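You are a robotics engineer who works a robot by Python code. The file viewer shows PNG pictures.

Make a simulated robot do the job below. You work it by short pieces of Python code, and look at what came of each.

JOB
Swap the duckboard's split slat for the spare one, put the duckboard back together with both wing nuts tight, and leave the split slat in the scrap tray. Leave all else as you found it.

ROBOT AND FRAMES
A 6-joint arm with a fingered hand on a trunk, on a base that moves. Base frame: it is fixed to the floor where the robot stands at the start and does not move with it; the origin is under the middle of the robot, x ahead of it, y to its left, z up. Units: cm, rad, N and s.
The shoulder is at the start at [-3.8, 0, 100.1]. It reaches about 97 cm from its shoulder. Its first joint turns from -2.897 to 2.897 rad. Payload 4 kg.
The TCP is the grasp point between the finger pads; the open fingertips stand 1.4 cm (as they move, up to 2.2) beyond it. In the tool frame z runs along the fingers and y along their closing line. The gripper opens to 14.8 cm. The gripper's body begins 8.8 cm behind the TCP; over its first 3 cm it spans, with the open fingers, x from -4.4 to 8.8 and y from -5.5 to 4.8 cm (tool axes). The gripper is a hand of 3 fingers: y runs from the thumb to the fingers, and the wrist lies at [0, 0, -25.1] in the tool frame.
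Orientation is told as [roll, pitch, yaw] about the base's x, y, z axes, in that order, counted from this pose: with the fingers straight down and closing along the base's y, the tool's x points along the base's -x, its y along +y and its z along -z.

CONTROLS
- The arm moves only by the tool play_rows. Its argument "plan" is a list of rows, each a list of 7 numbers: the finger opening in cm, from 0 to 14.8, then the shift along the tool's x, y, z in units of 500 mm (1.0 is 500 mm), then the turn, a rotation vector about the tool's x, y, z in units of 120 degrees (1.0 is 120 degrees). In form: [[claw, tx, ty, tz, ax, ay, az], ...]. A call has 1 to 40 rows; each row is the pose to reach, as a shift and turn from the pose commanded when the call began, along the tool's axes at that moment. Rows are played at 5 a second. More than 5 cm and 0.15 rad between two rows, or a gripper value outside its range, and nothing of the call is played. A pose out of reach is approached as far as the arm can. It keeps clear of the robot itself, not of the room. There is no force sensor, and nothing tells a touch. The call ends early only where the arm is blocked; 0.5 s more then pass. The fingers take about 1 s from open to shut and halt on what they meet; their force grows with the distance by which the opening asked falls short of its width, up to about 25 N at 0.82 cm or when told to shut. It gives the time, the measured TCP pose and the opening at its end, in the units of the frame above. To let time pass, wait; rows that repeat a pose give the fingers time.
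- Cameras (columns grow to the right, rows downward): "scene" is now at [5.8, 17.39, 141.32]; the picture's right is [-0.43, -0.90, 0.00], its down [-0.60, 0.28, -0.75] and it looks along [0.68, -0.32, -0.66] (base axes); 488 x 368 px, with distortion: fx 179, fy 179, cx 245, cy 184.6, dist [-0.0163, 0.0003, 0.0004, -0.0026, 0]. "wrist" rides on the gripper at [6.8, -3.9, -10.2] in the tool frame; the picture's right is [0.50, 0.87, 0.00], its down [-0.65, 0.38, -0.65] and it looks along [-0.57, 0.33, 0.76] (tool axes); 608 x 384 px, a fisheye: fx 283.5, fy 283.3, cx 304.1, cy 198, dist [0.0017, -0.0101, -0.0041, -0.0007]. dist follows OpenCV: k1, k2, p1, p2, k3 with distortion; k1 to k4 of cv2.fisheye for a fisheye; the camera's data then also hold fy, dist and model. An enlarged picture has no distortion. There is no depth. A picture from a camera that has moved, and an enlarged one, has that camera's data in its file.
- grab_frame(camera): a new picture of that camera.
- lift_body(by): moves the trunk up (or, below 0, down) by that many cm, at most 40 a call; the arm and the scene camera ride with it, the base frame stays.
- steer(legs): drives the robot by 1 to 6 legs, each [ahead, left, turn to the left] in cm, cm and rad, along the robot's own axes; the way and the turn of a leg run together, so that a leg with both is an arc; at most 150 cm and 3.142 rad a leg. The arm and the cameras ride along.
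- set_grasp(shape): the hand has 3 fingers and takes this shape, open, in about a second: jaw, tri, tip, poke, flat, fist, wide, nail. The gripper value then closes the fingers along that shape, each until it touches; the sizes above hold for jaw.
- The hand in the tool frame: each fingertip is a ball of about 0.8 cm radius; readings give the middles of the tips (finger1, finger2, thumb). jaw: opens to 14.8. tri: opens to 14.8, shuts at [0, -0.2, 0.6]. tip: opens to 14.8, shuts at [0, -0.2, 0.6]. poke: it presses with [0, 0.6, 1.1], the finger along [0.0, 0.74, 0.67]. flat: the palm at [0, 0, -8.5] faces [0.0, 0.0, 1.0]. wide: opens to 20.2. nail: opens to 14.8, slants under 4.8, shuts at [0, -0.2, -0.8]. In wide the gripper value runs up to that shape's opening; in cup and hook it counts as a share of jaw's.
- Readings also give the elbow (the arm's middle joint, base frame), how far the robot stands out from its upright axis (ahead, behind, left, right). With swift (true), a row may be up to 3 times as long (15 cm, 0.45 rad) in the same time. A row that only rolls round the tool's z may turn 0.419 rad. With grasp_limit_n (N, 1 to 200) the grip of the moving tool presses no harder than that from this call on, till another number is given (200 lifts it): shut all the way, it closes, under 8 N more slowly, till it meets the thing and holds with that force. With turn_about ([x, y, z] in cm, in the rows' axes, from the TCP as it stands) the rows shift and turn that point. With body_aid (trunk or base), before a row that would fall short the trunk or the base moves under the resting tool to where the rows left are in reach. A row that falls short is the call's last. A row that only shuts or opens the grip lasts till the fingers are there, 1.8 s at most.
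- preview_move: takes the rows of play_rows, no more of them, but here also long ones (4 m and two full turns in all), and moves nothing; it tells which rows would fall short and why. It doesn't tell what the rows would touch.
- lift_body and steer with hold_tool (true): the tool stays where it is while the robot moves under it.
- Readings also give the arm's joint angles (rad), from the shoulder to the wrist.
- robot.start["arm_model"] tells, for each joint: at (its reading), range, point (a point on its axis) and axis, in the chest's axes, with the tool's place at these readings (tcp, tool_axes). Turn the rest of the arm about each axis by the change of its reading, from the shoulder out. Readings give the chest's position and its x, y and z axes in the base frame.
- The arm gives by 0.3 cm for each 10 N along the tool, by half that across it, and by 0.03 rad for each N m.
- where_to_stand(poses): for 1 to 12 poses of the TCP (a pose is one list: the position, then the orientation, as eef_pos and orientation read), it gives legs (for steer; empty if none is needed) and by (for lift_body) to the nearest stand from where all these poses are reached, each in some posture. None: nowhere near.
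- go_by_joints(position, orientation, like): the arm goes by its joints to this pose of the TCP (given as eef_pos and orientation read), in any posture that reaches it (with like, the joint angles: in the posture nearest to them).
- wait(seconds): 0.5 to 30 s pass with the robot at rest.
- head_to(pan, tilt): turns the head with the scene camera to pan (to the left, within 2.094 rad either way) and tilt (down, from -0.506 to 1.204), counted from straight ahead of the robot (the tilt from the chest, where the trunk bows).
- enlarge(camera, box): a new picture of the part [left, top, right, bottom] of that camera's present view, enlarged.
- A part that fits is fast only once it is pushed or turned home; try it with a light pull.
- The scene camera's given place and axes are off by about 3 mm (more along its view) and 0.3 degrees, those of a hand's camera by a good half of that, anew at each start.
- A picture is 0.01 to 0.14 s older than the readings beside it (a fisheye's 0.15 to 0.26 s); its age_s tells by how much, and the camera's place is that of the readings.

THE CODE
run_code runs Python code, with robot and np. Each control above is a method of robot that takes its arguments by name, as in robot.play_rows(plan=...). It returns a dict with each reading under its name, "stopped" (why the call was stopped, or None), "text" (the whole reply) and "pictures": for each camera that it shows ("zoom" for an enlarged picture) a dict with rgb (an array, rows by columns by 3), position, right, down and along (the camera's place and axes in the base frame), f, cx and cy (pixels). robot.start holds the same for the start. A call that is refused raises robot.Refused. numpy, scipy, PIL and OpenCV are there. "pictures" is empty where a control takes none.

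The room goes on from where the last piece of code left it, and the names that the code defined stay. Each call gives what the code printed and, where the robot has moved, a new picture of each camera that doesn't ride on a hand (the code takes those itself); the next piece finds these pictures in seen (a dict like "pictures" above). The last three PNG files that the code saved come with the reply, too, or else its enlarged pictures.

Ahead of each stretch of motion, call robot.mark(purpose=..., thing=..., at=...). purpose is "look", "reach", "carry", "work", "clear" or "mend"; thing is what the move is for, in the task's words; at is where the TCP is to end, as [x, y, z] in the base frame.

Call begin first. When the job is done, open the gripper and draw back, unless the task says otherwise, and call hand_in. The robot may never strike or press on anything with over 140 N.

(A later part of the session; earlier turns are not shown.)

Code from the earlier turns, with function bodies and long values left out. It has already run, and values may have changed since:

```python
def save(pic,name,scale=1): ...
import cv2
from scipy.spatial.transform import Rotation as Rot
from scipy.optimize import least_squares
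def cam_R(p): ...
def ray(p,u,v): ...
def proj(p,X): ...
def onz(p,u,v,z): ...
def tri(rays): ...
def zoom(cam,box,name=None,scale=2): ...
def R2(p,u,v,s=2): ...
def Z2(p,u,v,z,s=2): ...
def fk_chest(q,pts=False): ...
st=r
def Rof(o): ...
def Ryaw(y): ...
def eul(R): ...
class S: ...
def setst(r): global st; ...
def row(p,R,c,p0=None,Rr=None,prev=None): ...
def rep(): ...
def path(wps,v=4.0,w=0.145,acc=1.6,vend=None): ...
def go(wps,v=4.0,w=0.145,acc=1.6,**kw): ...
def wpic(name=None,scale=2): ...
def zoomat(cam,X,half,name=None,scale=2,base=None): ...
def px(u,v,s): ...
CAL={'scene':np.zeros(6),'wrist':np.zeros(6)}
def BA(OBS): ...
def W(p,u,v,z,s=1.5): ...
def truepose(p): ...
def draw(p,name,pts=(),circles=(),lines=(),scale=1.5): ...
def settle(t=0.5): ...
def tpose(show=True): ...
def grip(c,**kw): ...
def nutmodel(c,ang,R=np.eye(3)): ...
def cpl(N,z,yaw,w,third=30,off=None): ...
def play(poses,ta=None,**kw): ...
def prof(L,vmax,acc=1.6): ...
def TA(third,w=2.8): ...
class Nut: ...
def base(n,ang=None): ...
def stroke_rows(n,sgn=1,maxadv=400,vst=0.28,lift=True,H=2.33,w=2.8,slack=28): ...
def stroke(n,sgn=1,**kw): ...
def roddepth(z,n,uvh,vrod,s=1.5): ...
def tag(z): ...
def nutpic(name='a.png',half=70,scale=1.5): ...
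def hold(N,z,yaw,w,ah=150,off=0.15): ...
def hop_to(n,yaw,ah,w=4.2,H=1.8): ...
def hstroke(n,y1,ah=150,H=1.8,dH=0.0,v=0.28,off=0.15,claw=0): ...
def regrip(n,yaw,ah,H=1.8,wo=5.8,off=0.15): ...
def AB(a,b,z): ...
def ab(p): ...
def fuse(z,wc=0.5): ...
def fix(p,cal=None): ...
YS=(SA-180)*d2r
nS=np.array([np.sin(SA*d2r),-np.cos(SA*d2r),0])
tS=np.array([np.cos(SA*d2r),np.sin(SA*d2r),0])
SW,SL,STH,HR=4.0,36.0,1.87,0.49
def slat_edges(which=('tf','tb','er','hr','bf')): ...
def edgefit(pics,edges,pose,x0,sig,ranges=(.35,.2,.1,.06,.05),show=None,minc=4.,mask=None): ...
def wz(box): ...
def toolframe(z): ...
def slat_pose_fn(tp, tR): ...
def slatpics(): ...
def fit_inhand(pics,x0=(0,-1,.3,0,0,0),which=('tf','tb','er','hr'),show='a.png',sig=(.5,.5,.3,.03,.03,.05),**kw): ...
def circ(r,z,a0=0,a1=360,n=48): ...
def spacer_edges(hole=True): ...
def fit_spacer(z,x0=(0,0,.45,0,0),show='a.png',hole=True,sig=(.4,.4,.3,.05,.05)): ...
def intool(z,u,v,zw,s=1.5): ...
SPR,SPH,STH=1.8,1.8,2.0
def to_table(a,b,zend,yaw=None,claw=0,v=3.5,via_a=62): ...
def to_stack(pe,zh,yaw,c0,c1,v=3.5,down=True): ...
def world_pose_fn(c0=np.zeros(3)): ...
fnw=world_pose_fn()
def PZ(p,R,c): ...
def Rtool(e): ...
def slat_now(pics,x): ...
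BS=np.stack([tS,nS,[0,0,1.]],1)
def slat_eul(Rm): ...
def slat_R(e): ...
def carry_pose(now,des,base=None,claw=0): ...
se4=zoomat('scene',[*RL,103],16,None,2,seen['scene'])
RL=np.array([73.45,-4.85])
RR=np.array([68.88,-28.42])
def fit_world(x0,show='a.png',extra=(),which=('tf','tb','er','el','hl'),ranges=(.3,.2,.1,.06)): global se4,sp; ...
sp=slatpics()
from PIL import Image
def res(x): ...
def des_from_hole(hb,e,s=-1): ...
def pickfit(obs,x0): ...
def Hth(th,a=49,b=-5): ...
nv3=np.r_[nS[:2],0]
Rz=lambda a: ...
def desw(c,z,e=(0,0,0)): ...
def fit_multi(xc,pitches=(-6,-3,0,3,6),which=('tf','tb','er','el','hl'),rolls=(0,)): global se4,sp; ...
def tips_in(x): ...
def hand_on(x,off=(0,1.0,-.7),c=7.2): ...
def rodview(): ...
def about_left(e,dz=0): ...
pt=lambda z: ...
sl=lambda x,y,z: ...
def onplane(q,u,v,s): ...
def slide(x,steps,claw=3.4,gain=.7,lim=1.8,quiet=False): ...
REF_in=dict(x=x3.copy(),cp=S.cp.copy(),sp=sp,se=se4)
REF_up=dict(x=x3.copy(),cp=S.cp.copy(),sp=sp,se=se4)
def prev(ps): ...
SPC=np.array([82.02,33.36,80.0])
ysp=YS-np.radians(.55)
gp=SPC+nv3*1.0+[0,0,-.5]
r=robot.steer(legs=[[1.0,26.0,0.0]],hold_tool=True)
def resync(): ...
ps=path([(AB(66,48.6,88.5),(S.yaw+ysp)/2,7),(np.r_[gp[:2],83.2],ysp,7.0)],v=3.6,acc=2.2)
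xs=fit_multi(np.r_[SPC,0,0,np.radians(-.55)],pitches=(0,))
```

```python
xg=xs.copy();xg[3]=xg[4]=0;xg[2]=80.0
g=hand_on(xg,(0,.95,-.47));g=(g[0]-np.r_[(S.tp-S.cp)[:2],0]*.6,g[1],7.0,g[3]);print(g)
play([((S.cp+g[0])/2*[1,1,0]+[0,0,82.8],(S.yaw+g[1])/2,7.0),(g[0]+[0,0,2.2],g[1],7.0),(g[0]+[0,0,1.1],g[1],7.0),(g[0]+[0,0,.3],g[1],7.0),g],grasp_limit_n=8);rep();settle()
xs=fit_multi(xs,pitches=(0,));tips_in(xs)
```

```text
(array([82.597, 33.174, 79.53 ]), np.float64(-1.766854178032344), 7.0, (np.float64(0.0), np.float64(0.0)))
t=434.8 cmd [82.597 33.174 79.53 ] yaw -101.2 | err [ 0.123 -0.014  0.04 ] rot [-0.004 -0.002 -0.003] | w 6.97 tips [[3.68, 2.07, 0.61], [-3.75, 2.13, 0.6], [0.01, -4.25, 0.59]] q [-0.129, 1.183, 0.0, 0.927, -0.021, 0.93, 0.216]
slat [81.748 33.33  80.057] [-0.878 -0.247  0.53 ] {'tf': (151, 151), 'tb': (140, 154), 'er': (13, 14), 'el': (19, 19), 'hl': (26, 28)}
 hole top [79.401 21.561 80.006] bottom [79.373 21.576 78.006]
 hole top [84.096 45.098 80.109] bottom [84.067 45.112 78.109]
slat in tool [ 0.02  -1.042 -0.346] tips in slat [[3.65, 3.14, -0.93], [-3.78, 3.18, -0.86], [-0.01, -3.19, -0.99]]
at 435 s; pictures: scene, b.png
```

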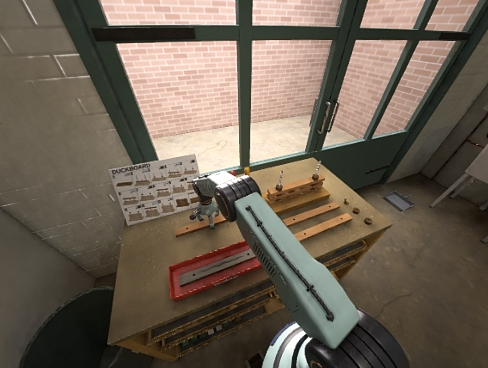

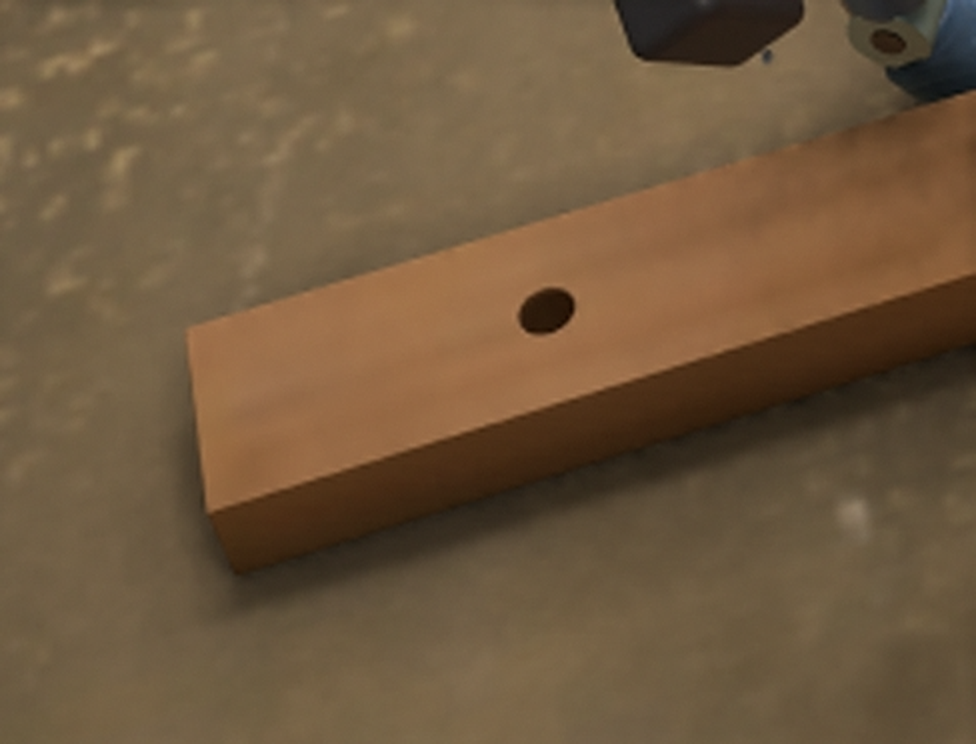

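```python
pc=S.cp+[0,0,-.13]-nv3*.05;yg=S.yaw
play([(pc,yg,6.2)]);rep()
grip(3.4,grasp_limit_n=8);settle(.8);rep()
robot.mark(purpose='carry',thing='spare slat',at=[72.1,-16.8,105.5])
play([(pc+[0,0,dz],yg,3.4) for dz in (.2,.7,1.4,1.9)]);rep();settle()
x0=xs.copy();x0[2]+=1.9
xs=fit_multi(x0,pitches=(-1.5,0,1.5),rolls=(0,3));tips_in(xs)
pw=wpic('d.png')
```

```text
t=436.0 cmd [82.548 33.183 79.4  ] yaw -101.2 | err [0.032 0.087 0.12 ] rot [-0.004 -0.003 -0.003] | w 6.22 tips [[3.2, 1.91, 0.45], [-3.23, 1.92, 0.45], [-0.02, -3.72, 0.47]] q [-0.131, 1.182, 0.0, 0.934, -0.021, 0.925, 0.216]
t=437.1 cmd [82.548 33.183 79.4  ] yaw -101.2 | err [0.042 0.087 0.1  ] rot [-0.004 -0.002 -0.003] | w 5.08 tips [[2.39, 1.64, 0.41], [-2.55, 1.58, 0.46], [-0.04, -3.5, 0.61]] q [-0.129, 1.183, 0.0, 0.93, -0.021, 0.929, 0.216]
t=437.9 cmd [82.548 33.183 79.4  ] yaw -101.2 | err [0.042 0.077 0.11 ] rot [-0.004 -0.002 -0.003] | w 5.08 tips [[2.39, 1.64, 0.41], [-2.55, 1.58, 0.46], [-0.04, -3.5, 0.61]] q [-0.131, 1.183, 0.0, 0.93, -0.021, 0.929, 0.216]
t=438.9 cmd [82.548 33.183 81.3  ] yaw -101.2 | err [ 0.012  0.187 -0.04 ] rot [-0.004 -0.003 -0.003] | w 5.06 tips [[2.49, 1.49, 0.46], [-2.48, 1.48, 0.55], [0.03, -3.58, 0.63]] q [-0.131, 1.147, 0.0, 0.953, -0.021, 0.939, 0.218]
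slat [81.532 33.366 81.838] [0.097 0.148 0.493] {'tf': (135, 135), 'tb': (123, 141), 'er': (11, 11), 'el': (19, 19), 'hl': (26, 28)}
 hole top [79.192 21.596 81.868] bottom [79.195 21.59  79.868]
 hole top [83.872 45.135 81.807] bottom [83.874 45.13  79.807]
slat in tool [-0.161 -1.079 -0.503] tips in slat [[2.64, 2.58, -0.96], [-2.33, 2.55, -1.05], [0.2, -2.5, -1.14]]
at 439 s; pictures: scene, b.png, d.png
```

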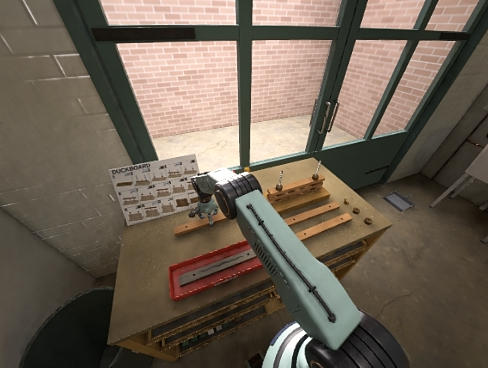

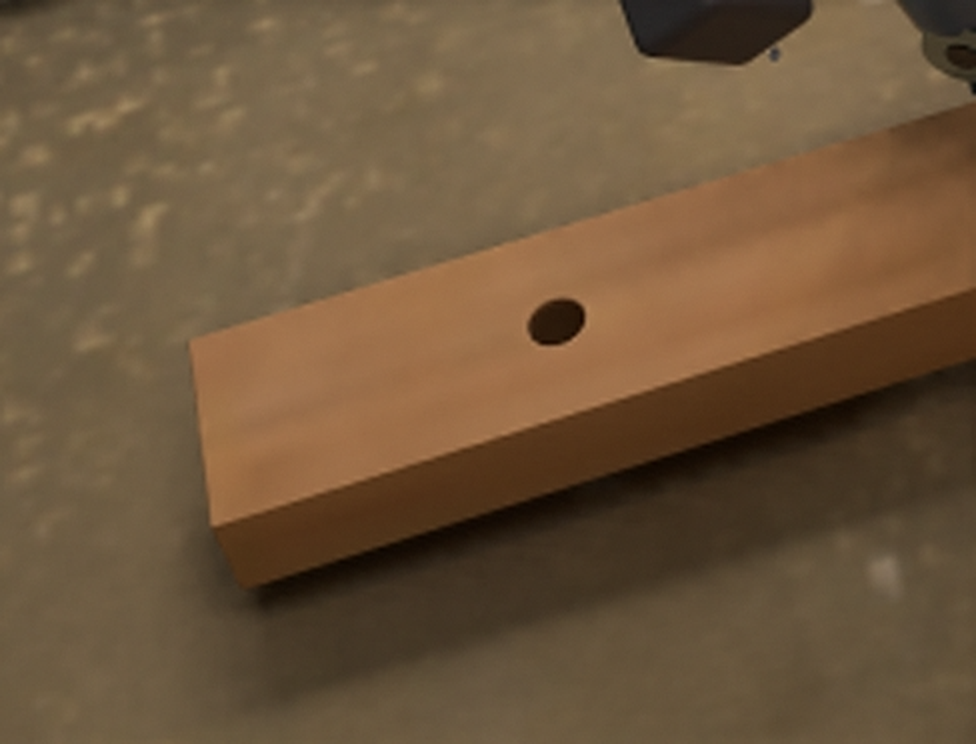

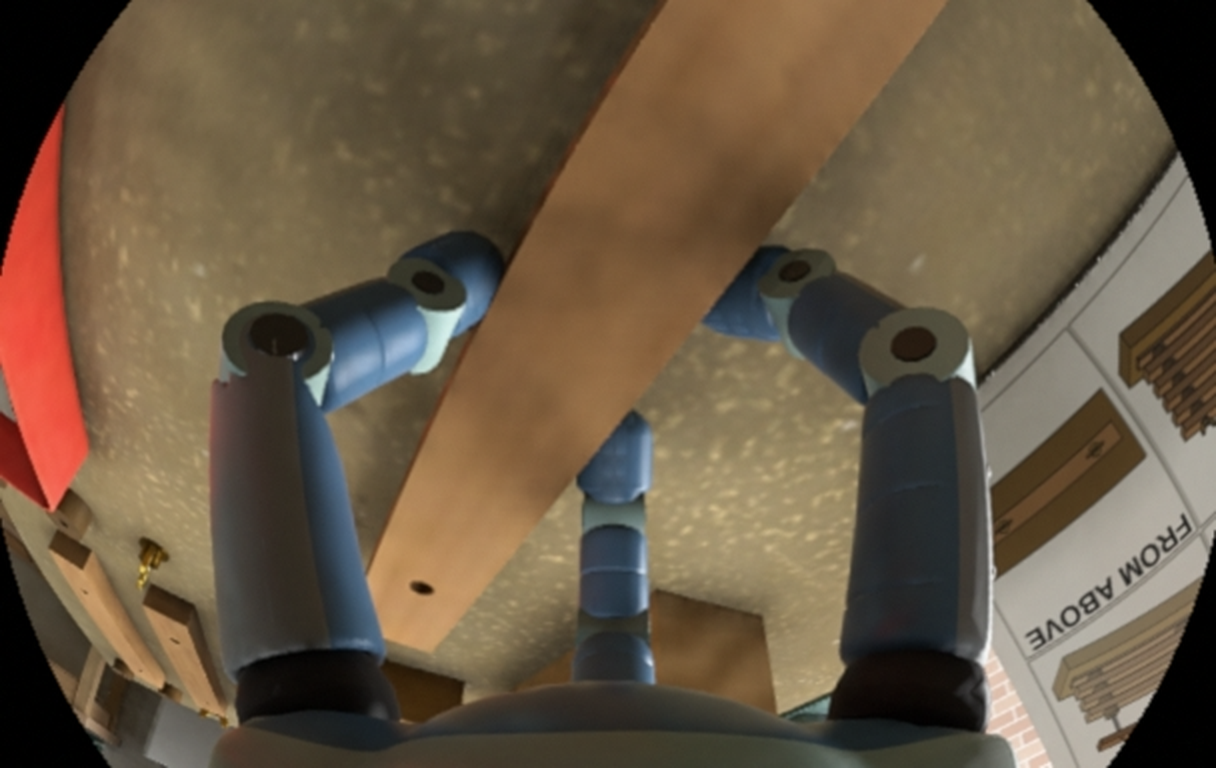

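```python
grip(3.4,grasp_limit_n=11);settle(.7);rep()
xs=fit_multi(xs,pitches=(0,),rolls=(0,2));tips_in(xs)
```

```text
t=440.1 cmd [82.548 33.183 81.3  ] yaw -101.2 | err [ 0.012  0.187 -0.09 ] rot [-0.004 -0.003 -0.003] | w 5.02 tips [[2.39, 1.51, 0.5], [-2.48, 1.48, 0.55], [0.03, -3.58, 0.63]] q [-0.131, 1.147, 0.0, 0.953, -0.021, 0.941, 0.218]
t=440.8 cmd [82.548 33.183 81.3  ] yaw -101.2 | err [ 0.012  0.187 -0.09 ] rot [-0.004 -0.003 -0.003] | w 5.02 tips [[2.39, 1.51, 0.5], [-2.48, 1.48, 0.55], [0.03, -3.58, 0.63]] q [-0.131, 1.147, 0.0, 0.953, -0.021, 0.941, 0.218]
slat [81.494 33.356 81.836] [ 0.449 -0.196  0.551] {'tf': (133, 133), 'tb': (115, 140), 'er': (11, 11), 'el': (19, 19), 'hl': (28, 28)}
 hole top [79.142 21.589 81.795] bottom [79.159 21.593 79.795]
 hole top [83.845 45.124 81.877] bottom [83.862 45.127 79.877]
slat in tool [-0.179 -1.113 -0.512] tips in slat [[2.56, 2.62, -1.04], [-2.32, 2.58, -1.06], [0.21, -2.47, -1.13]]
at 441 s; pictures: scene, b.png
```

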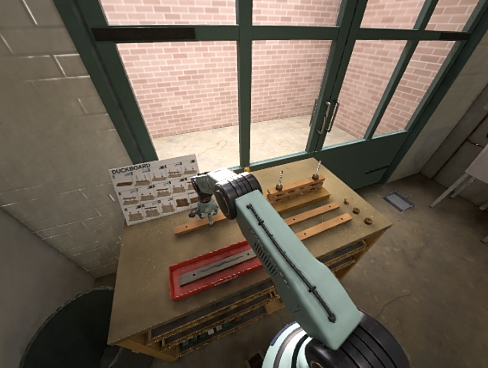

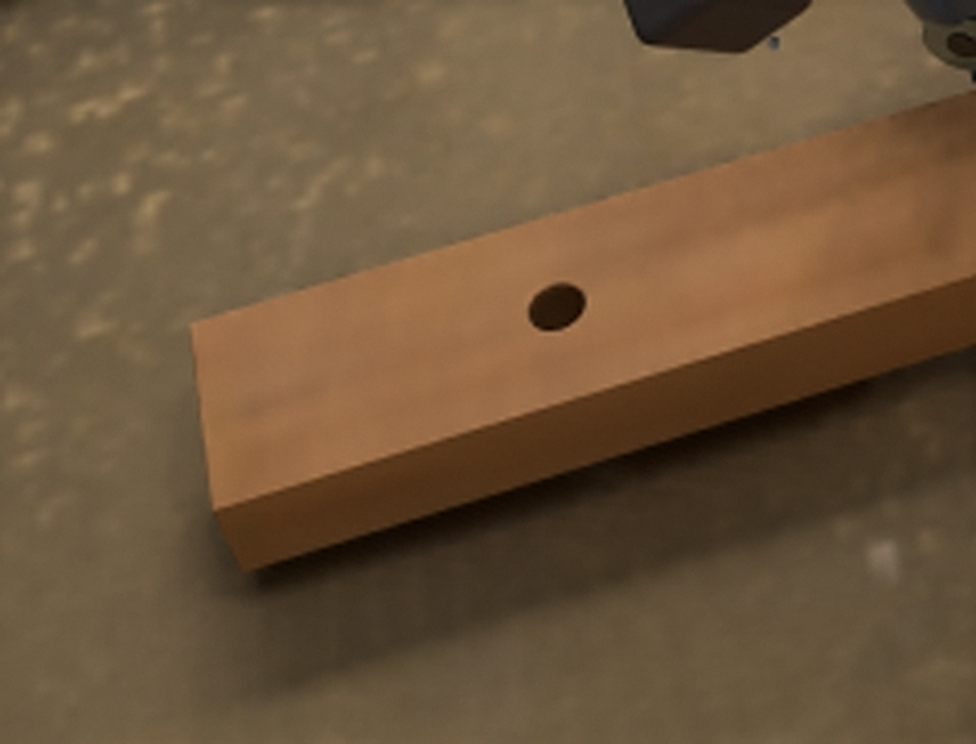

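```python
INH=S.tR.T@(fnw(xs)[0]-S.tp)
ps=path([(AB(72,46,85.3),yg,3.4),(AB(62.5,27,88),YS,3.4)],v=3.0,acc=2.8);prev(ps)
play(ps);rep()
pos=np.array(st['robot x, y, heading']);tgt=np.array([13.0,7.0]);h=pos[2];d=tgt-pos[:2]
leg=[float(d@[np.cos(h),np.sin(h)]),float(d@[-np.sin(h),np.cos(h)]),0.0];print(leg)
r=robot.steer(legs=[leg]);setst(r);print(r['text'])
print(ab(np.array(st['robot x, y, heading'][:2])),ab(S.p))
pw=wpic('d.png')
```

```text
every row is in reach
fingertips at the last pose, as now bent (base frame): [[68.4, 16.8, 87.5], [67.5, 12.0, 87.5], [63.0, 15.4, 87.4]]
t=443.5 cmd [66.486 14.66  88.   ] yaw -100.8 | err [ 0.034  0.03  -0.05 ] rot [-0.006  0.001 -0.001] | w 5.0 tips [[2.39, 1.51, 0.5], [-2.48, 1.48, 0.55], [0.03, -3.58, 0.63]] q [0.216, 0.717, 0.0, 1.669, 0.028, 0.658, -0.173]
[-1.1107244591119014, -25.971114553979593, 0.0]
clock: 446.2
eef_pos: [62.24, -11.1, 88.07]
orientation: [0.0, -0.004, -1.759]
gripper_width: 5.0
shape: jaw
fingertips: [[2.39, 1.51, 0.5], [-2.48, 1.48, 0.55], [0.03, -3.58, 0.63]]
joint angles: [0.216, 0.717, 0.0, 1.667, 0.028, 0.66, -0.171]
elbow: [39.63, -2.25, 138.15]
trunk travel left (down, up): [-29.9, 1.8]
robot x, y, heading: [12.76, 7.19, -0.121]
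stands out: [56.7, 26.0, 35.8, 26.0]
chest position: [8.39, 7.42, 115.46]
chest axes: [[0.9876, -0.1209, -0.0999], [0.1217, 0.9926, 0.0016], [0.0989, -0.0137, 0.995]]
head pan, tilt: [-0.443, 0.719]
[11.165  9.479] [63.216  0.903]
at 446 s; pictures: scene, d.png
```

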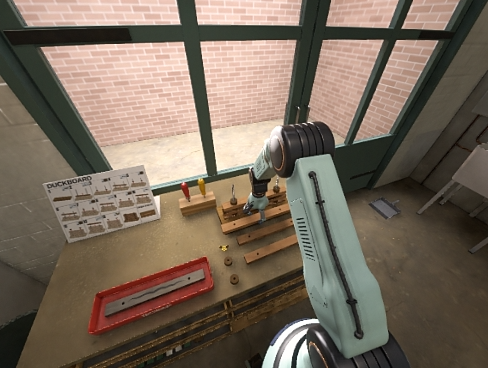

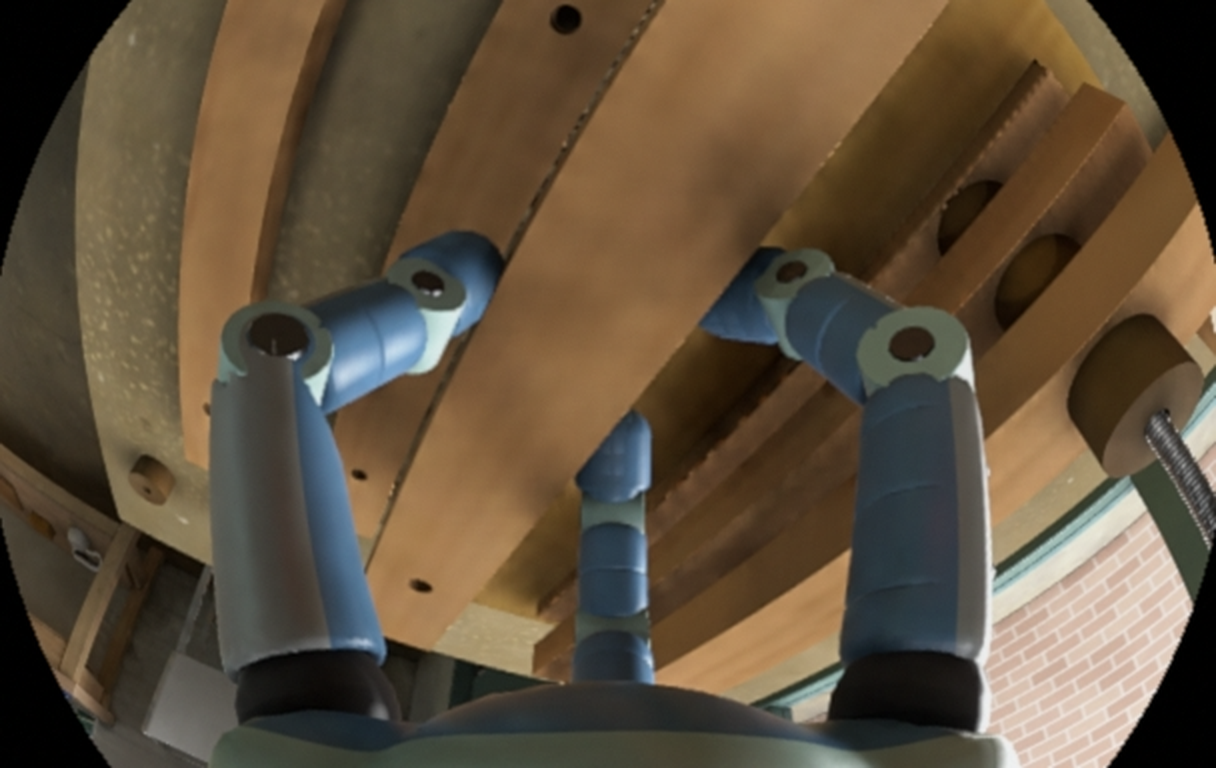

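```python
resync();tpose()
zl=zoomat('scene',np.r_[RL[:2],98],14,None);zr=zoomat('scene',np.r_[RR[:2],98],14,None)
def rodlines(R_,z0=92.4,z1=102.84): return [[np.r_[R_[:2],z0],np.r_[R_[:2],z1]]]
draw(zl,'a.png',pts=[np.r_[RL[:2],102.84]],circles=[(np.r_[RL[:2],102.84],.3,(0,0,1)),(np.r_[RL[:2],92.4],1.8,(0,0,1))],scale=2)
draw(zr,'c.png',pts=[np.r_[RR[:2],102.84]],circles=[(np.r_[RR[:2],102.84],.3,(0,0,1)),(np.r_[RR[:2],92.4],1.8,(0,0,1))],scale=2)
draw(REF_up['se'],'d.png',pts=[np.r_[RL[:2],102.84]],lines=rodlines(RL),scale=2)
print(CAL)
```

```text
resync [ 62.24 -11.1   88.07] -100.78336040757286 [-0.225  0.043]
campose [ 62.224 -11.135  88.15 ] err [-0.016 -0.035  0.08 ] rot [ 0.001  0.002 -0.   ] | read err [0. 0. 0.]
{'scene': array([ 0.065,  0.207, -0.272,  0.003, -0.006, -0.005]), 'wrist': array([-0.037,  0.086, -0.092,  0.002,  0.005, -0.001])}
at 446 s; pictures: a.png, c.png, d.png
```

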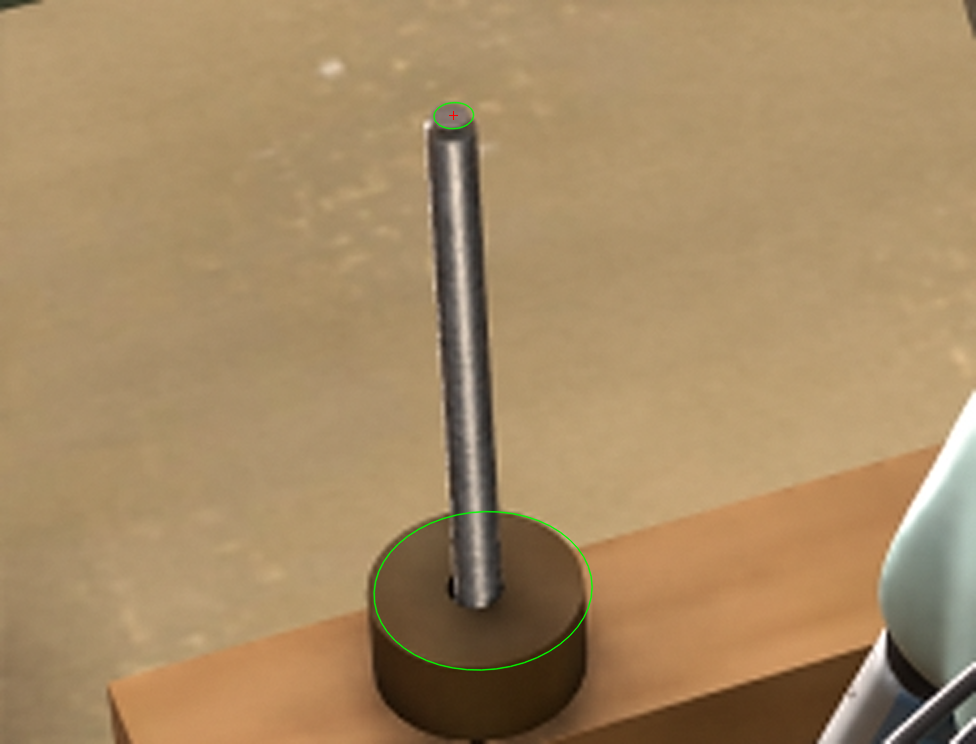

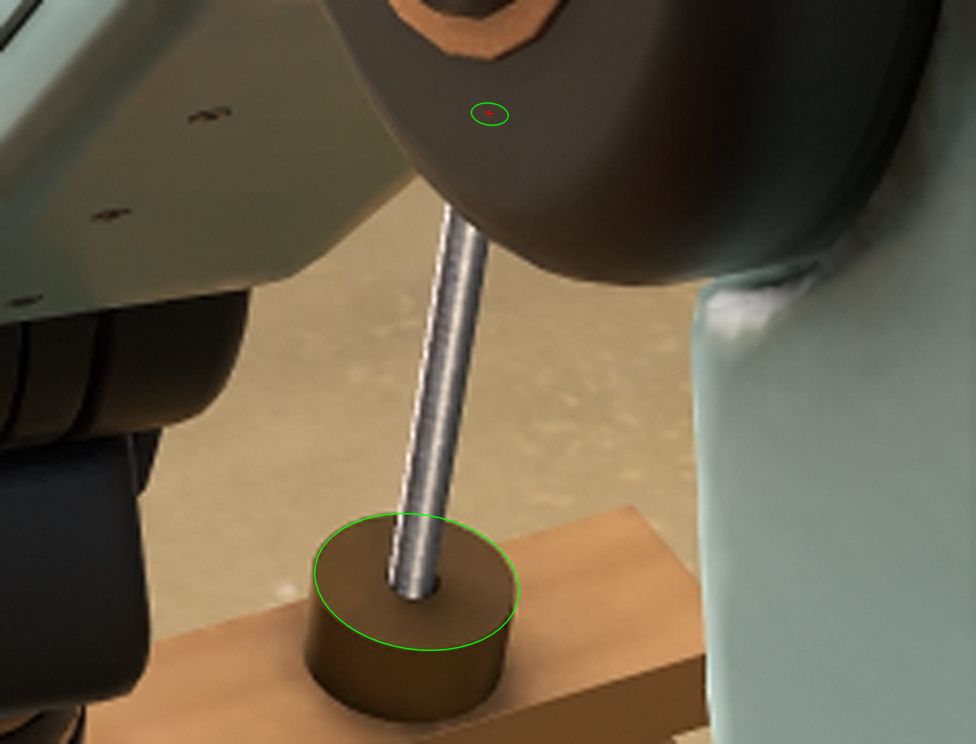

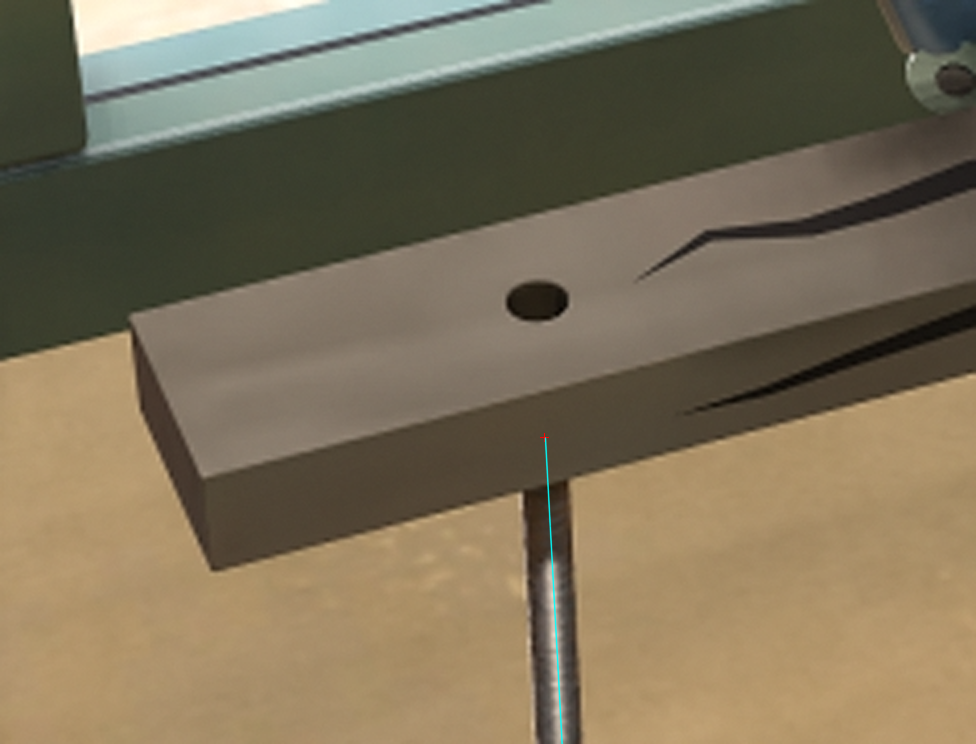

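```python
xs=fit_multi(np.r_[S.cp+S.cR@INH,0,0,0],pitches=(0,));tips_in(xs)
cen=np.array([71.16,-16.63])
now=fnw(xs);hv=carry_pose(now,desw(cen,106.3),claw=3.4);print(hv)
a0,b0=ab(S.cp);a,b=ab(hv[0])
wps=[(AB(a0+.8,b0+.4*(b-b0),99),S.yaw,3.4,tuple(S.tilt)),(AB(a-5.5,b+.3,106.4),hv[1],3.4,hv[3]),(hv[0]+[0,0,.2]-nv3*1.5,hv[1],3.4,hv[3]),hv]
ps=path(wps,v=2.8,acc=2.6);prev(ps)
play(ps);rep();settle()
xs=fit_multi(np.r_[cen,106.3,0,0,0],pitches=(0,));tips_in(xs)
pw=wpic('d.png')
```

```text
slat [ 61.154 -10.957  88.587] [0.41  0.085 0.073] {'tf': (133, 133), 'tb': (146, 149), 'er': (11, 11), 'el': (19, 19), 'hl': (28, 28)}
 hole top [ 58.901 -22.743  88.605] bottom [ 58.914 -22.749  86.605]
 hole top [63.407  0.83  88.569] bottom [63.421  0.824 86.569]
slat in tool [-0.027 -1.086 -0.436] tips in slat [[2.42, 2.59, -0.96], [-2.45, 2.56, -1.0], [0.05, -2.5, -1.04]]
(array([ 72.243, -16.771, 105.775]), np.float64(-1.7577202974666495), 3.4, (np.float64(-0.0011425596927496784), np.float64(0.007496482628942758)))
every row is in reach
fingertips at the last pose, as now bent (base frame): [[74.2, -14.5, 105.2], [73.3, -19.3, 105.2], [68.7, -15.9, 105.2]]
t=449.0 cmd [ 72.243 -16.771 105.775] yaw -100.7 | err [ 0.017  0.131 -0.095] rot [-0.     0.002 -0.003] | w 5.02 tips [[2.49, 1.38, 0.5], [-2.39, 1.4, 0.5], [0.03, -3.58, 0.63]] q [0.255, 0.78, 0.0, 0.962, 0.023, 1.311, -0.194]
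slat [ 71.091 -16.378 106.313] [ 1.045 -0.154 -0.576] {'tf': (77, 124), 'tb': (123, 161), 'er': (11, 11), 'el': (19, 19), 'hl': (28, 28)}
 hole top [ 68.971 -28.19  106.281] bottom [ 69.008 -28.191 104.281]
 hole top [ 73.21   -4.567 106.345] bottom [ 73.247  -4.568 104.346]
slat in tool [ 0.072 -1.184 -0.515] tips in slat [[2.39, 2.56, -1.09], [-2.49, 2.53, -1.07], [-0.02, -2.42, -1.08]]
at 449 s; pictures: scene, b.png, d.png
```

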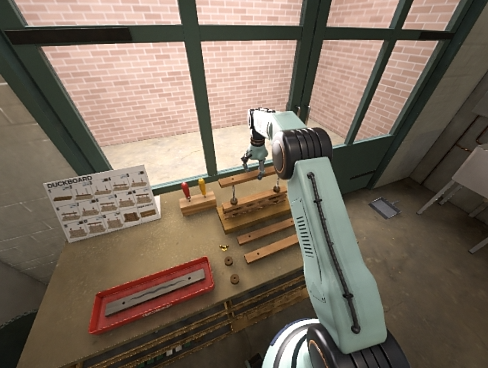

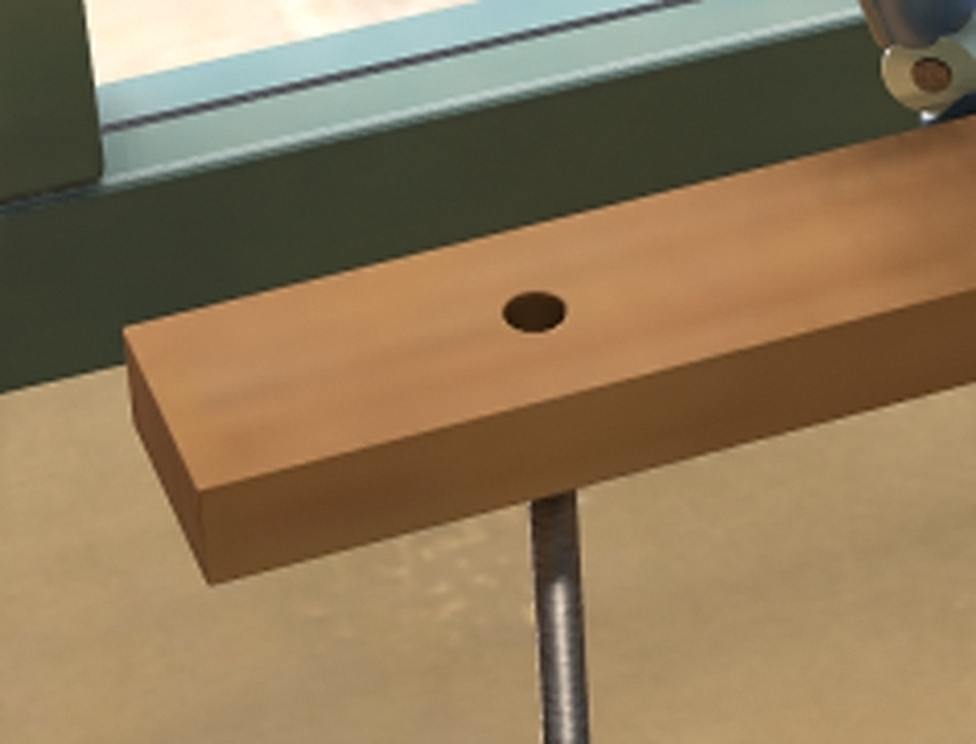

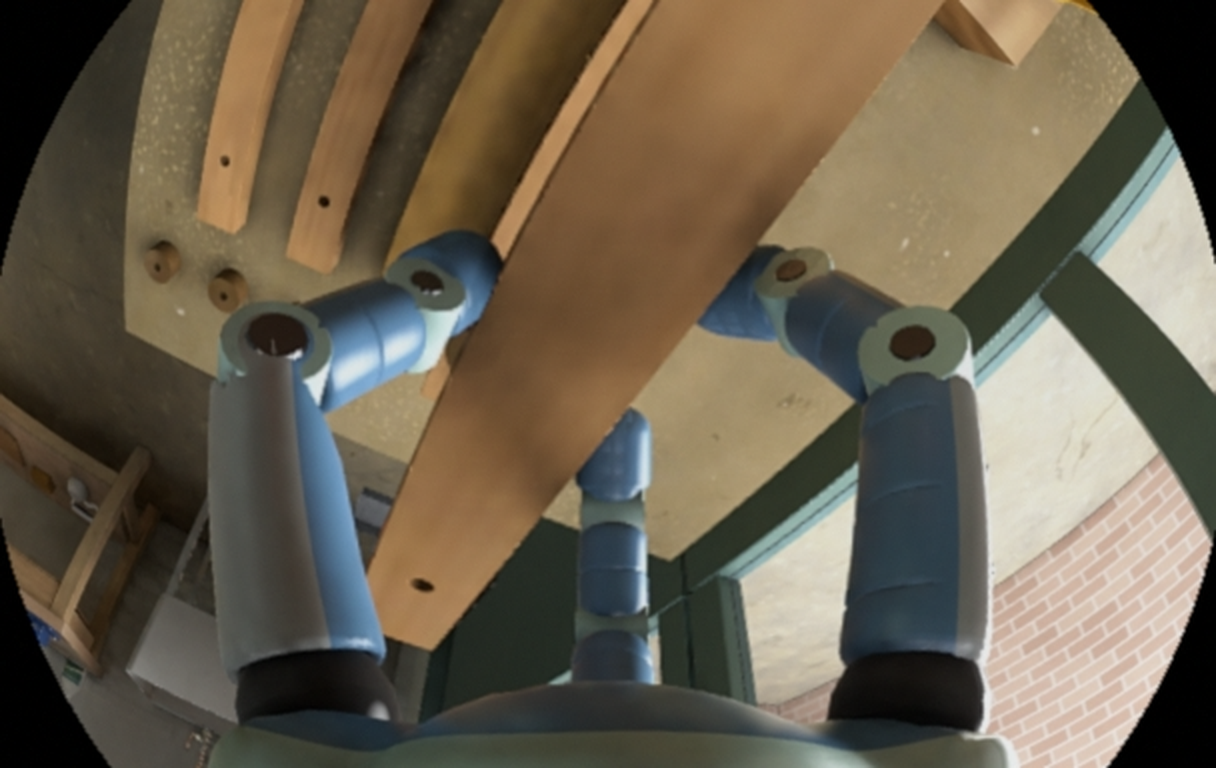

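```python
def tile(rows,name):
    Image.fromarray(np.concatenate([np.concatenate([cv2.resize(np.asarray(p['rgb']).astype(np.uint8),(500,int(500*p['rgb'].shape[0]/p['rgb'].shape[1])))[:500] if p['rgb'].shape[0]>=p['rgb'].shape[1] else np.pad(cv2.resize(np.asarray(p['rgb']).astype(np.uint8),(500,int(500*p['rgb'].shape[0]/p['rgb'].shape[1]))),((0,500-int(500*p['rgb'].shape[0]/p['rgb'].shape[1])),(0,0),(0,0))) for p in r],1) for r in rows],0)).save(name)
tile([REF_in['sp'],sp],'a.png')
print([p['rgb'].shape for p in sp]); print(BS,SW,SL,STH)
```

```text
[(608, 608, 3), (608, 608, 3), (608, 608, 3)]
[[ 0.187  0.982  0.   ]
 [ 0.982 -0.187  0.   ]
 [ 0.     0.     1.   ]] 4.0 36.0 2.0
at 449 s; pictures: a.png
```

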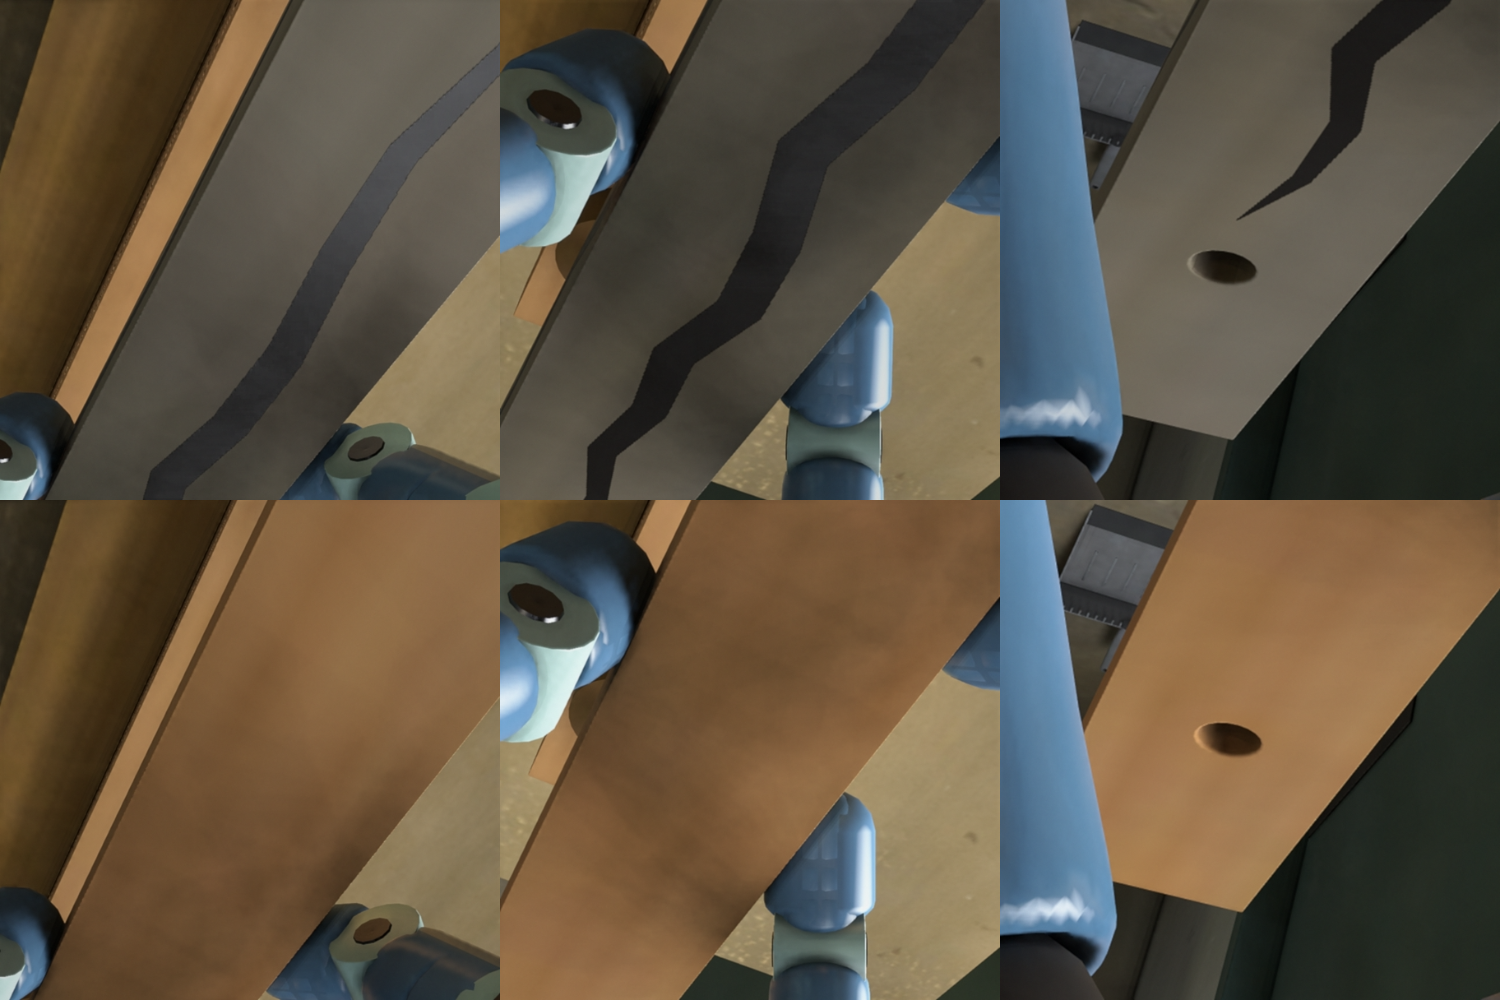

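```python
from scipy.ndimage import gaussian_filter,map_coordinates
def camadj(q,d,piv):
    """camera moved by d[:3] and turned by d[3:] about the point piv (world axes)"""
    Rm=Rot.from_rotvec(d[3:]).as_matrix();o=dict(q);o['position']=piv+Rm@(np.array(q['position'])-piv)+d[:3]
    for k in('right','down','along'): o[k]=Rm@np.array(q[k])
    return o
def hidden(cam,Xw,pose,m=.12):
    p0,Rm=pose;o=Rm.T@(cam-p0);P=(Xw-p0)@Rm;D=P-o;D[np.abs(D)<1e-9]=1e-9
    lo=np.array([-18-m,-2-m,-2-m]);hi=np.array([18+m,2+m,m]);t1=(lo-o)/D;t2=(hi-o)/D
    tn=np.minimum(t1,t2).max(1);tf_=np.maximum(t1,t2).min(1);return (tn<tf_)&(tn<1)&(tf_>0)
def seg(A,B,n,pol=None):
    A=np.array(A,float);B=np.array(B,float);d=(B-A)/np.linalg.norm(B-A)
    return dict(P=np.linspace(A,B,n),D=np.tile(d,(n,1)),N=None if pol is None else np.tile(np.array(pol,float),(n,1)))
def ring(c,r,n=28,pol=0):
    th=np.linspace(0,2*np.pi,n,endpoint=False);U=np.stack([np.cos(th),np.sin(th),0*th],1)
    return dict(P=np.array(c,float)+r*U,D=np.stack([-np.sin(th),np.cos(th),0*th],1),N=pol*U if pol else None,small=r<.7)
HELD=dict(tf=seg((-17.6,-2,0),(17.6,-2,0),141,(0,1,0)),bf=seg((-17.6,-2,-2),(17.6,-2,-2),141),tb=seg((-17.6,2,0),(17.6,2,0),141),
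          er=seg((-18,-1.8,0),(-18,1.8,0),25),el=seg((18,-1.8,0),(18,1.8,0),25),hr=ring((-12,0,0),.495,pol=0),hl=ring((12,0,0),.495,pol=1))
def mfit(pics,items,x0,sig,posefn,camfn,ranges=(.25,.15,.08,.05,.05),show=None,minc=2.5):
    """items: list of (picture index, body, name, edge); posefn(x)->{body:(p,R)}; camfn(x,j)->camera"""
    x=np.array(x0,float);x0=np.array(x0,float);sig=np.array(sig,float)
    IM=[gaussian_filter(np.asarray(p['rgb']).astype(float),(1.,1.,0)) for p in pics]
    for rg in ranges:
        B_=posefn(x);G=[]
        for j,b,nm,E in items:
            q=camfn(x,j);im=IM[j];H,Wd=im.shape[:2];p0,Rm=B_[b];Xw=p0+E['P']@Rm.T;dep=(Xw-q['position'])@q['along']
            ok=dep>2
            if b!='held' and 'held' in B_: ok&=~hidden(q['position'],Xw,B_['held'])
            if not ok.any(): continue
            u=proj(q,Xw);tn=proj(q,Xw+.02*E['D']@Rm.T)-u;tn/=np.linalg.norm(tn,axis=1)[:,None];nn=np.stack([-tn[:,1],tn[:,0]],1)
            sg=None if E['N'] is None else np.sign(((proj(q,Xw+.02*E['N']@Rm.T)-u)*nn).sum(1));L=[]
            for i in np.nonzero(ok)[0]:
                sc=q['f']/dep[i];rr=max(2.5,rg*sc)
                if E.get('small'): rr=max(2.5,min(rr,.2*sc))
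                if not(rr+3<u[i,0]<Wd-rr-3 and rr+3<u[i,1]<H-rr-3): continue
                s=np.arange(-rr,rr+.01,.5);pts=u[i]+s[:,None]*nn[i];os=(0,) if E.get('small') else (-2,0,2)
                pr=sum(np.stack([map_coordinates(im[...,c],[(pts+o_*tn[i])[:,1],(pts+o_*tn[i])[:,0]],order=1) for c in range(3)],1) for o_ in os)/len(os)
                if not E.get('metal') and (pr[:,2]>pr[:,0]+4).any() and (pr[:,2]>40).any(): continue
                gr=np.gradient(pr,.5,axis=0);gm=np.linalg.norm(gr,axis=1)
                if sg is not None: gm=gm*(gr.sum(1)*sg[i]>0)
                k=int(np.argmax(gm*np.exp(-.5*(s/rr)**2)))
                if k in(0,len(s)-1) or gm[k]<minc: continue
                den=gm[k-1]-2*gm[k]+gm[k+1];db=np.clip(.5*(gm[k-1]-gm[k+1])/den,-1,1) if den<0 else 0
                L.append((i,*(u[i]+(s[k]+.5*db)*nn[i]),*nn[i],sc))
            if L: L=np.array(L);G.append((j,b,nm,E['P'][L[:,0].astype(int)],L[:,1:3],L[:,3:5],np.hypot(.6,.008*L[:,5])))
        def res(x):
            B_=posefn(x);Q={j:camfn(x,j) for j in set(g[0] for g in G)}
            return np.concatenate([((proj(Q[j],B_[b][0]+P@B_[b][1].T)-U)*N).sum(1)/w for j,b,nm,P,U,N,w in G])
        def tot(x):
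            r=res(x);c=max(1.,rg*15);return np.r_[np.sign(r)*c*np.sqrt(np.log1p((r/c)**2))*.5,(x-x0)/sig]
        s_=least_squares(tot,x,x_scale=sig);x=s_.x
    r=res(x);info={};i0=0;ims=[np.asarray(p['rgb']).astype(np.uint8).copy() for p in pics];B_=posefn(x)
    for j,b,nm,P,U,N,w in G:
        e=r[i0:i0+len(P)];i0+=len(P);k=f"{pics[j]['cam'][0]}.{b}.{nm}";o=info.get(k,(0,0));info[k]=(o[0]+int((abs(e)<2).sum()),o[1]+len(e))
        if show:
            for uu,ee in zip(proj(camfn(x,j),B_[b][0]+P@B_[b][1].T),e): cv2.circle(ims[j],(int(round(uu[0]*8)),int(round(uu[1]*8))),10,(0,255,0) if abs(ee)<2 else (255,0,0),-1,cv2.LINE_AA,3)
    if show:
        ims=[np.pad(i_,((0,608-i_.shape[0]),(0,608-i_.shape[1]),(0,0))) for i_ in ims]
        while len(ims)%3: ims.append(ims[0]*0)
        Image.fromarray(np.concatenate([np.concatenate(ims[k:k+3],1) for k in range(0,len(ims),3)],0)).save(show)
    return x,np.sqrt(np.diag(np.linalg.pinv(s_.jac.T@s_.jac))),info
def rodsil(q,R_,z0,z1,r=.39,n=30):
    v=np.r_[R_[:2]-q['position'][:2],0];v/=np.linalg.norm(v);s=np.array([-v[1],v[0],0]);o={}
    for k,sg in(('l',1),('r',-1)):
        o[k]=seg(np.r_[R_[:2],z0]+sg*r*s,np.r_[R_[:2],z1]+sg*r*s,n);o[k]['metal']=True
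    return o
LOW=dict(tf=seg((-17.6,-2,0),(17.6,-2,0),141,(0,1,0)),er=seg((-18,-1.9,0),(-18,1.8,0),30))
def relfit(spx,sex,xi,low=None,zlow=90.55,show='a.png',sw=(.1,.1,.08,.003,.003,.003)):
    """held slat against the lower slat (wrist) and the left rod (scene). low=None: fit the lower slat, cameras as they read"""
    pics=spx+sex;Q=[fix(p) for p in pics];nw=len(spx);piv=np.array(xi[:3])
    lw=np.r_[71.165,-16.635,zlow,0,0,0] if low is None else np.array(low)
    def posefn(x):
        l=lw.copy();l[[0,1,5]]+=x[18:21];return dict(held=fnw(x[:6]),low=fnw(l),world=(np.zeros(3),np.eye(3)))
    def camfn(x,j): return camadj(Q[j],x[6:12],piv) if j<nw else camadj(Q[j],x[12:18],Q[j]['position'])
    it=[]
    for j in range(nw): it+=[(j,'held',k,HELD[k]) for k in('tf','bf','tb','er','hr')]+[(j,'low',k,LOW[k]) for k in LOW]
    for j in range(nw,len(pics)):
        it+=[(j,'held',k,HELD[k]) for k in('tf','bf','tb','el','hl')]+[(j,'world','rod'+k,E) for k,E in rodsil(Q[j],RL,zlow+2.6,102.3).items()]
    sig=np.r_[.5,.5,.4,.08,.04,.04,sw,.05,.05,.05,.0015,.0015,.0015,([.15,.15,.008] if low is None else [.03,.04,.001])]
    x,sd,info=mfit(pics,it,np.r_[xi,np.zeros(15)],sig,posefn,camfn,show=show)
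    l=lw.copy();l[[0,1,5]]+=x[18:21];p0,Rm=fnw(x[:6])
    print('held',x[:3],np.degrees(x[3:6]),'sd',sd[:3].round(3),np.degrees(sd[3:6]).round(2));print(' wrist adj',x[6:9],np.degrees(x[9:12]),'scene adj',np.degrees(x[15:18]),'low',l[:2],np.degrees(l[5]).round(2));print(' ',info)
    for s_,R_ in((-1,RR),(1,RL)):
        hb=p0+Rm@[12*s_,0,-2];e=hb[:2]-R_[:2];print('  hole bottom - rod: n %.3f t %.3f z %.2f'%(e@nS[:2],e@tS[:2],hb[2]))
    return x[:6],l
xa,la=relfit(REF_in['sp'],[REF_in['se']],REF_in['x'],show='a.png')
xb,lb=relfit(REF_up['sp'],[REF_up['se']],REF_up['x'],show=None)
xc,lc=relfit(sp,[se4],xs,show='c.png')
```

```text
held [ 71.217 -16.715 104.022] [1.204 0.203 0.353] sd [0.064 0.034 0.063] [0.13 0.12 0.13]
 wrist adj [ 0.014  0.002 -0.063] [ 0.015 -0.089  0.   ] scene adj [-0.032 -0.002 -0.005] low [ 71.169 -16.692] 0.25
  {'w.held.tf': (87, 87), 'w.held.bf': (72, 76), 'w.held.tb': (79, 79), 'w.low.tf': (77, 78), 'w.low.er': (7, 7), 'w.held.er': (12, 12), 'w.held.hr': (25, 28), 's.held.tf': (48, 48), 's.held.bf': (47, 48), 's.held.tb': (54, 55), 's.held.el': (24, 25), 's.held.hl': (28, 28), 's.world.rodl': (17, 17), 's.world.rodr': (17, 17)}
  hole bottom - rod: n 0.080 t -0.071 z 102.06
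  hole bottom - rod: n 0.135 t -0.081 z 101.98
held [ 71.236 -16.703 105.543] [1.206 0.132 0.393] sd [0.064 0.033 0.064] [0.13 0.12 0.13]
 wrist adj [ 0.075 -0.047 -0.015] [-0.042 -0.077 -0.032] scene adj [-0.013  0.029 -0.005] low [ 71.123 -16.588] 0.18
  {'w.held.tf': (83, 83), 'w.held.bf': (72, 76), 'w.held.tb': (79, 80), 'w.low.tf': (73, 73), 'w.low.er': (8, 8), 'w.held.er': (12, 12), 'w.held.hr': (25, 28), 's.held.tf': (48, 48), 's.held.bf': (48, 48), 's.held.tb': (54, 55), 's.held.el': (25, 25), 's.held.hl': (28, 28), 's.world.rodl': (17, 17), 's.world.rodr': (17, 17)}
  hole bottom - rod: n 0.089 t -0.054 z 103.57
  hole bottom - rod: n 0.160 t -0.063 z 103.52
held [ 71.219 -16.484 106.158] [ 0.91  -0.104 -0.342] sd [0.064 0.033 0.064] [0.13 0.11 0.13]
 wrist adj [ 0.085  0.096 -0.048] [ 0.04  -0.13  -0.037] scene adj [-0.025  0.012 -0.005] low [ 71.135 -16.677] 0.23
  {'w.held.tf': (88, 88), 'w.held.bf': (77, 79), 'w.held.tb': (90, 90), 'w.low.tf': (76, 76), 'w.low.er': (6, 6), 'w.held.er': (15, 15), 'w.held.hr': (24, 28), 's.held.tf': (48, 48), 's.held.bf': (48, 48), 's.held.tb': (53, 53), 's.held.el': (25, 25), 's.held.hl': (28, 28), 's.world.rodl': (15, 15), 's.world.rodr': (17, 17)}
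  hole bottom - rod: n 0.175 t 0.167 z 104.14
  hole bottom - rod: n -0.062 t 0.158 z 104.18
at 449 s; pictures: a.png, c.png
```

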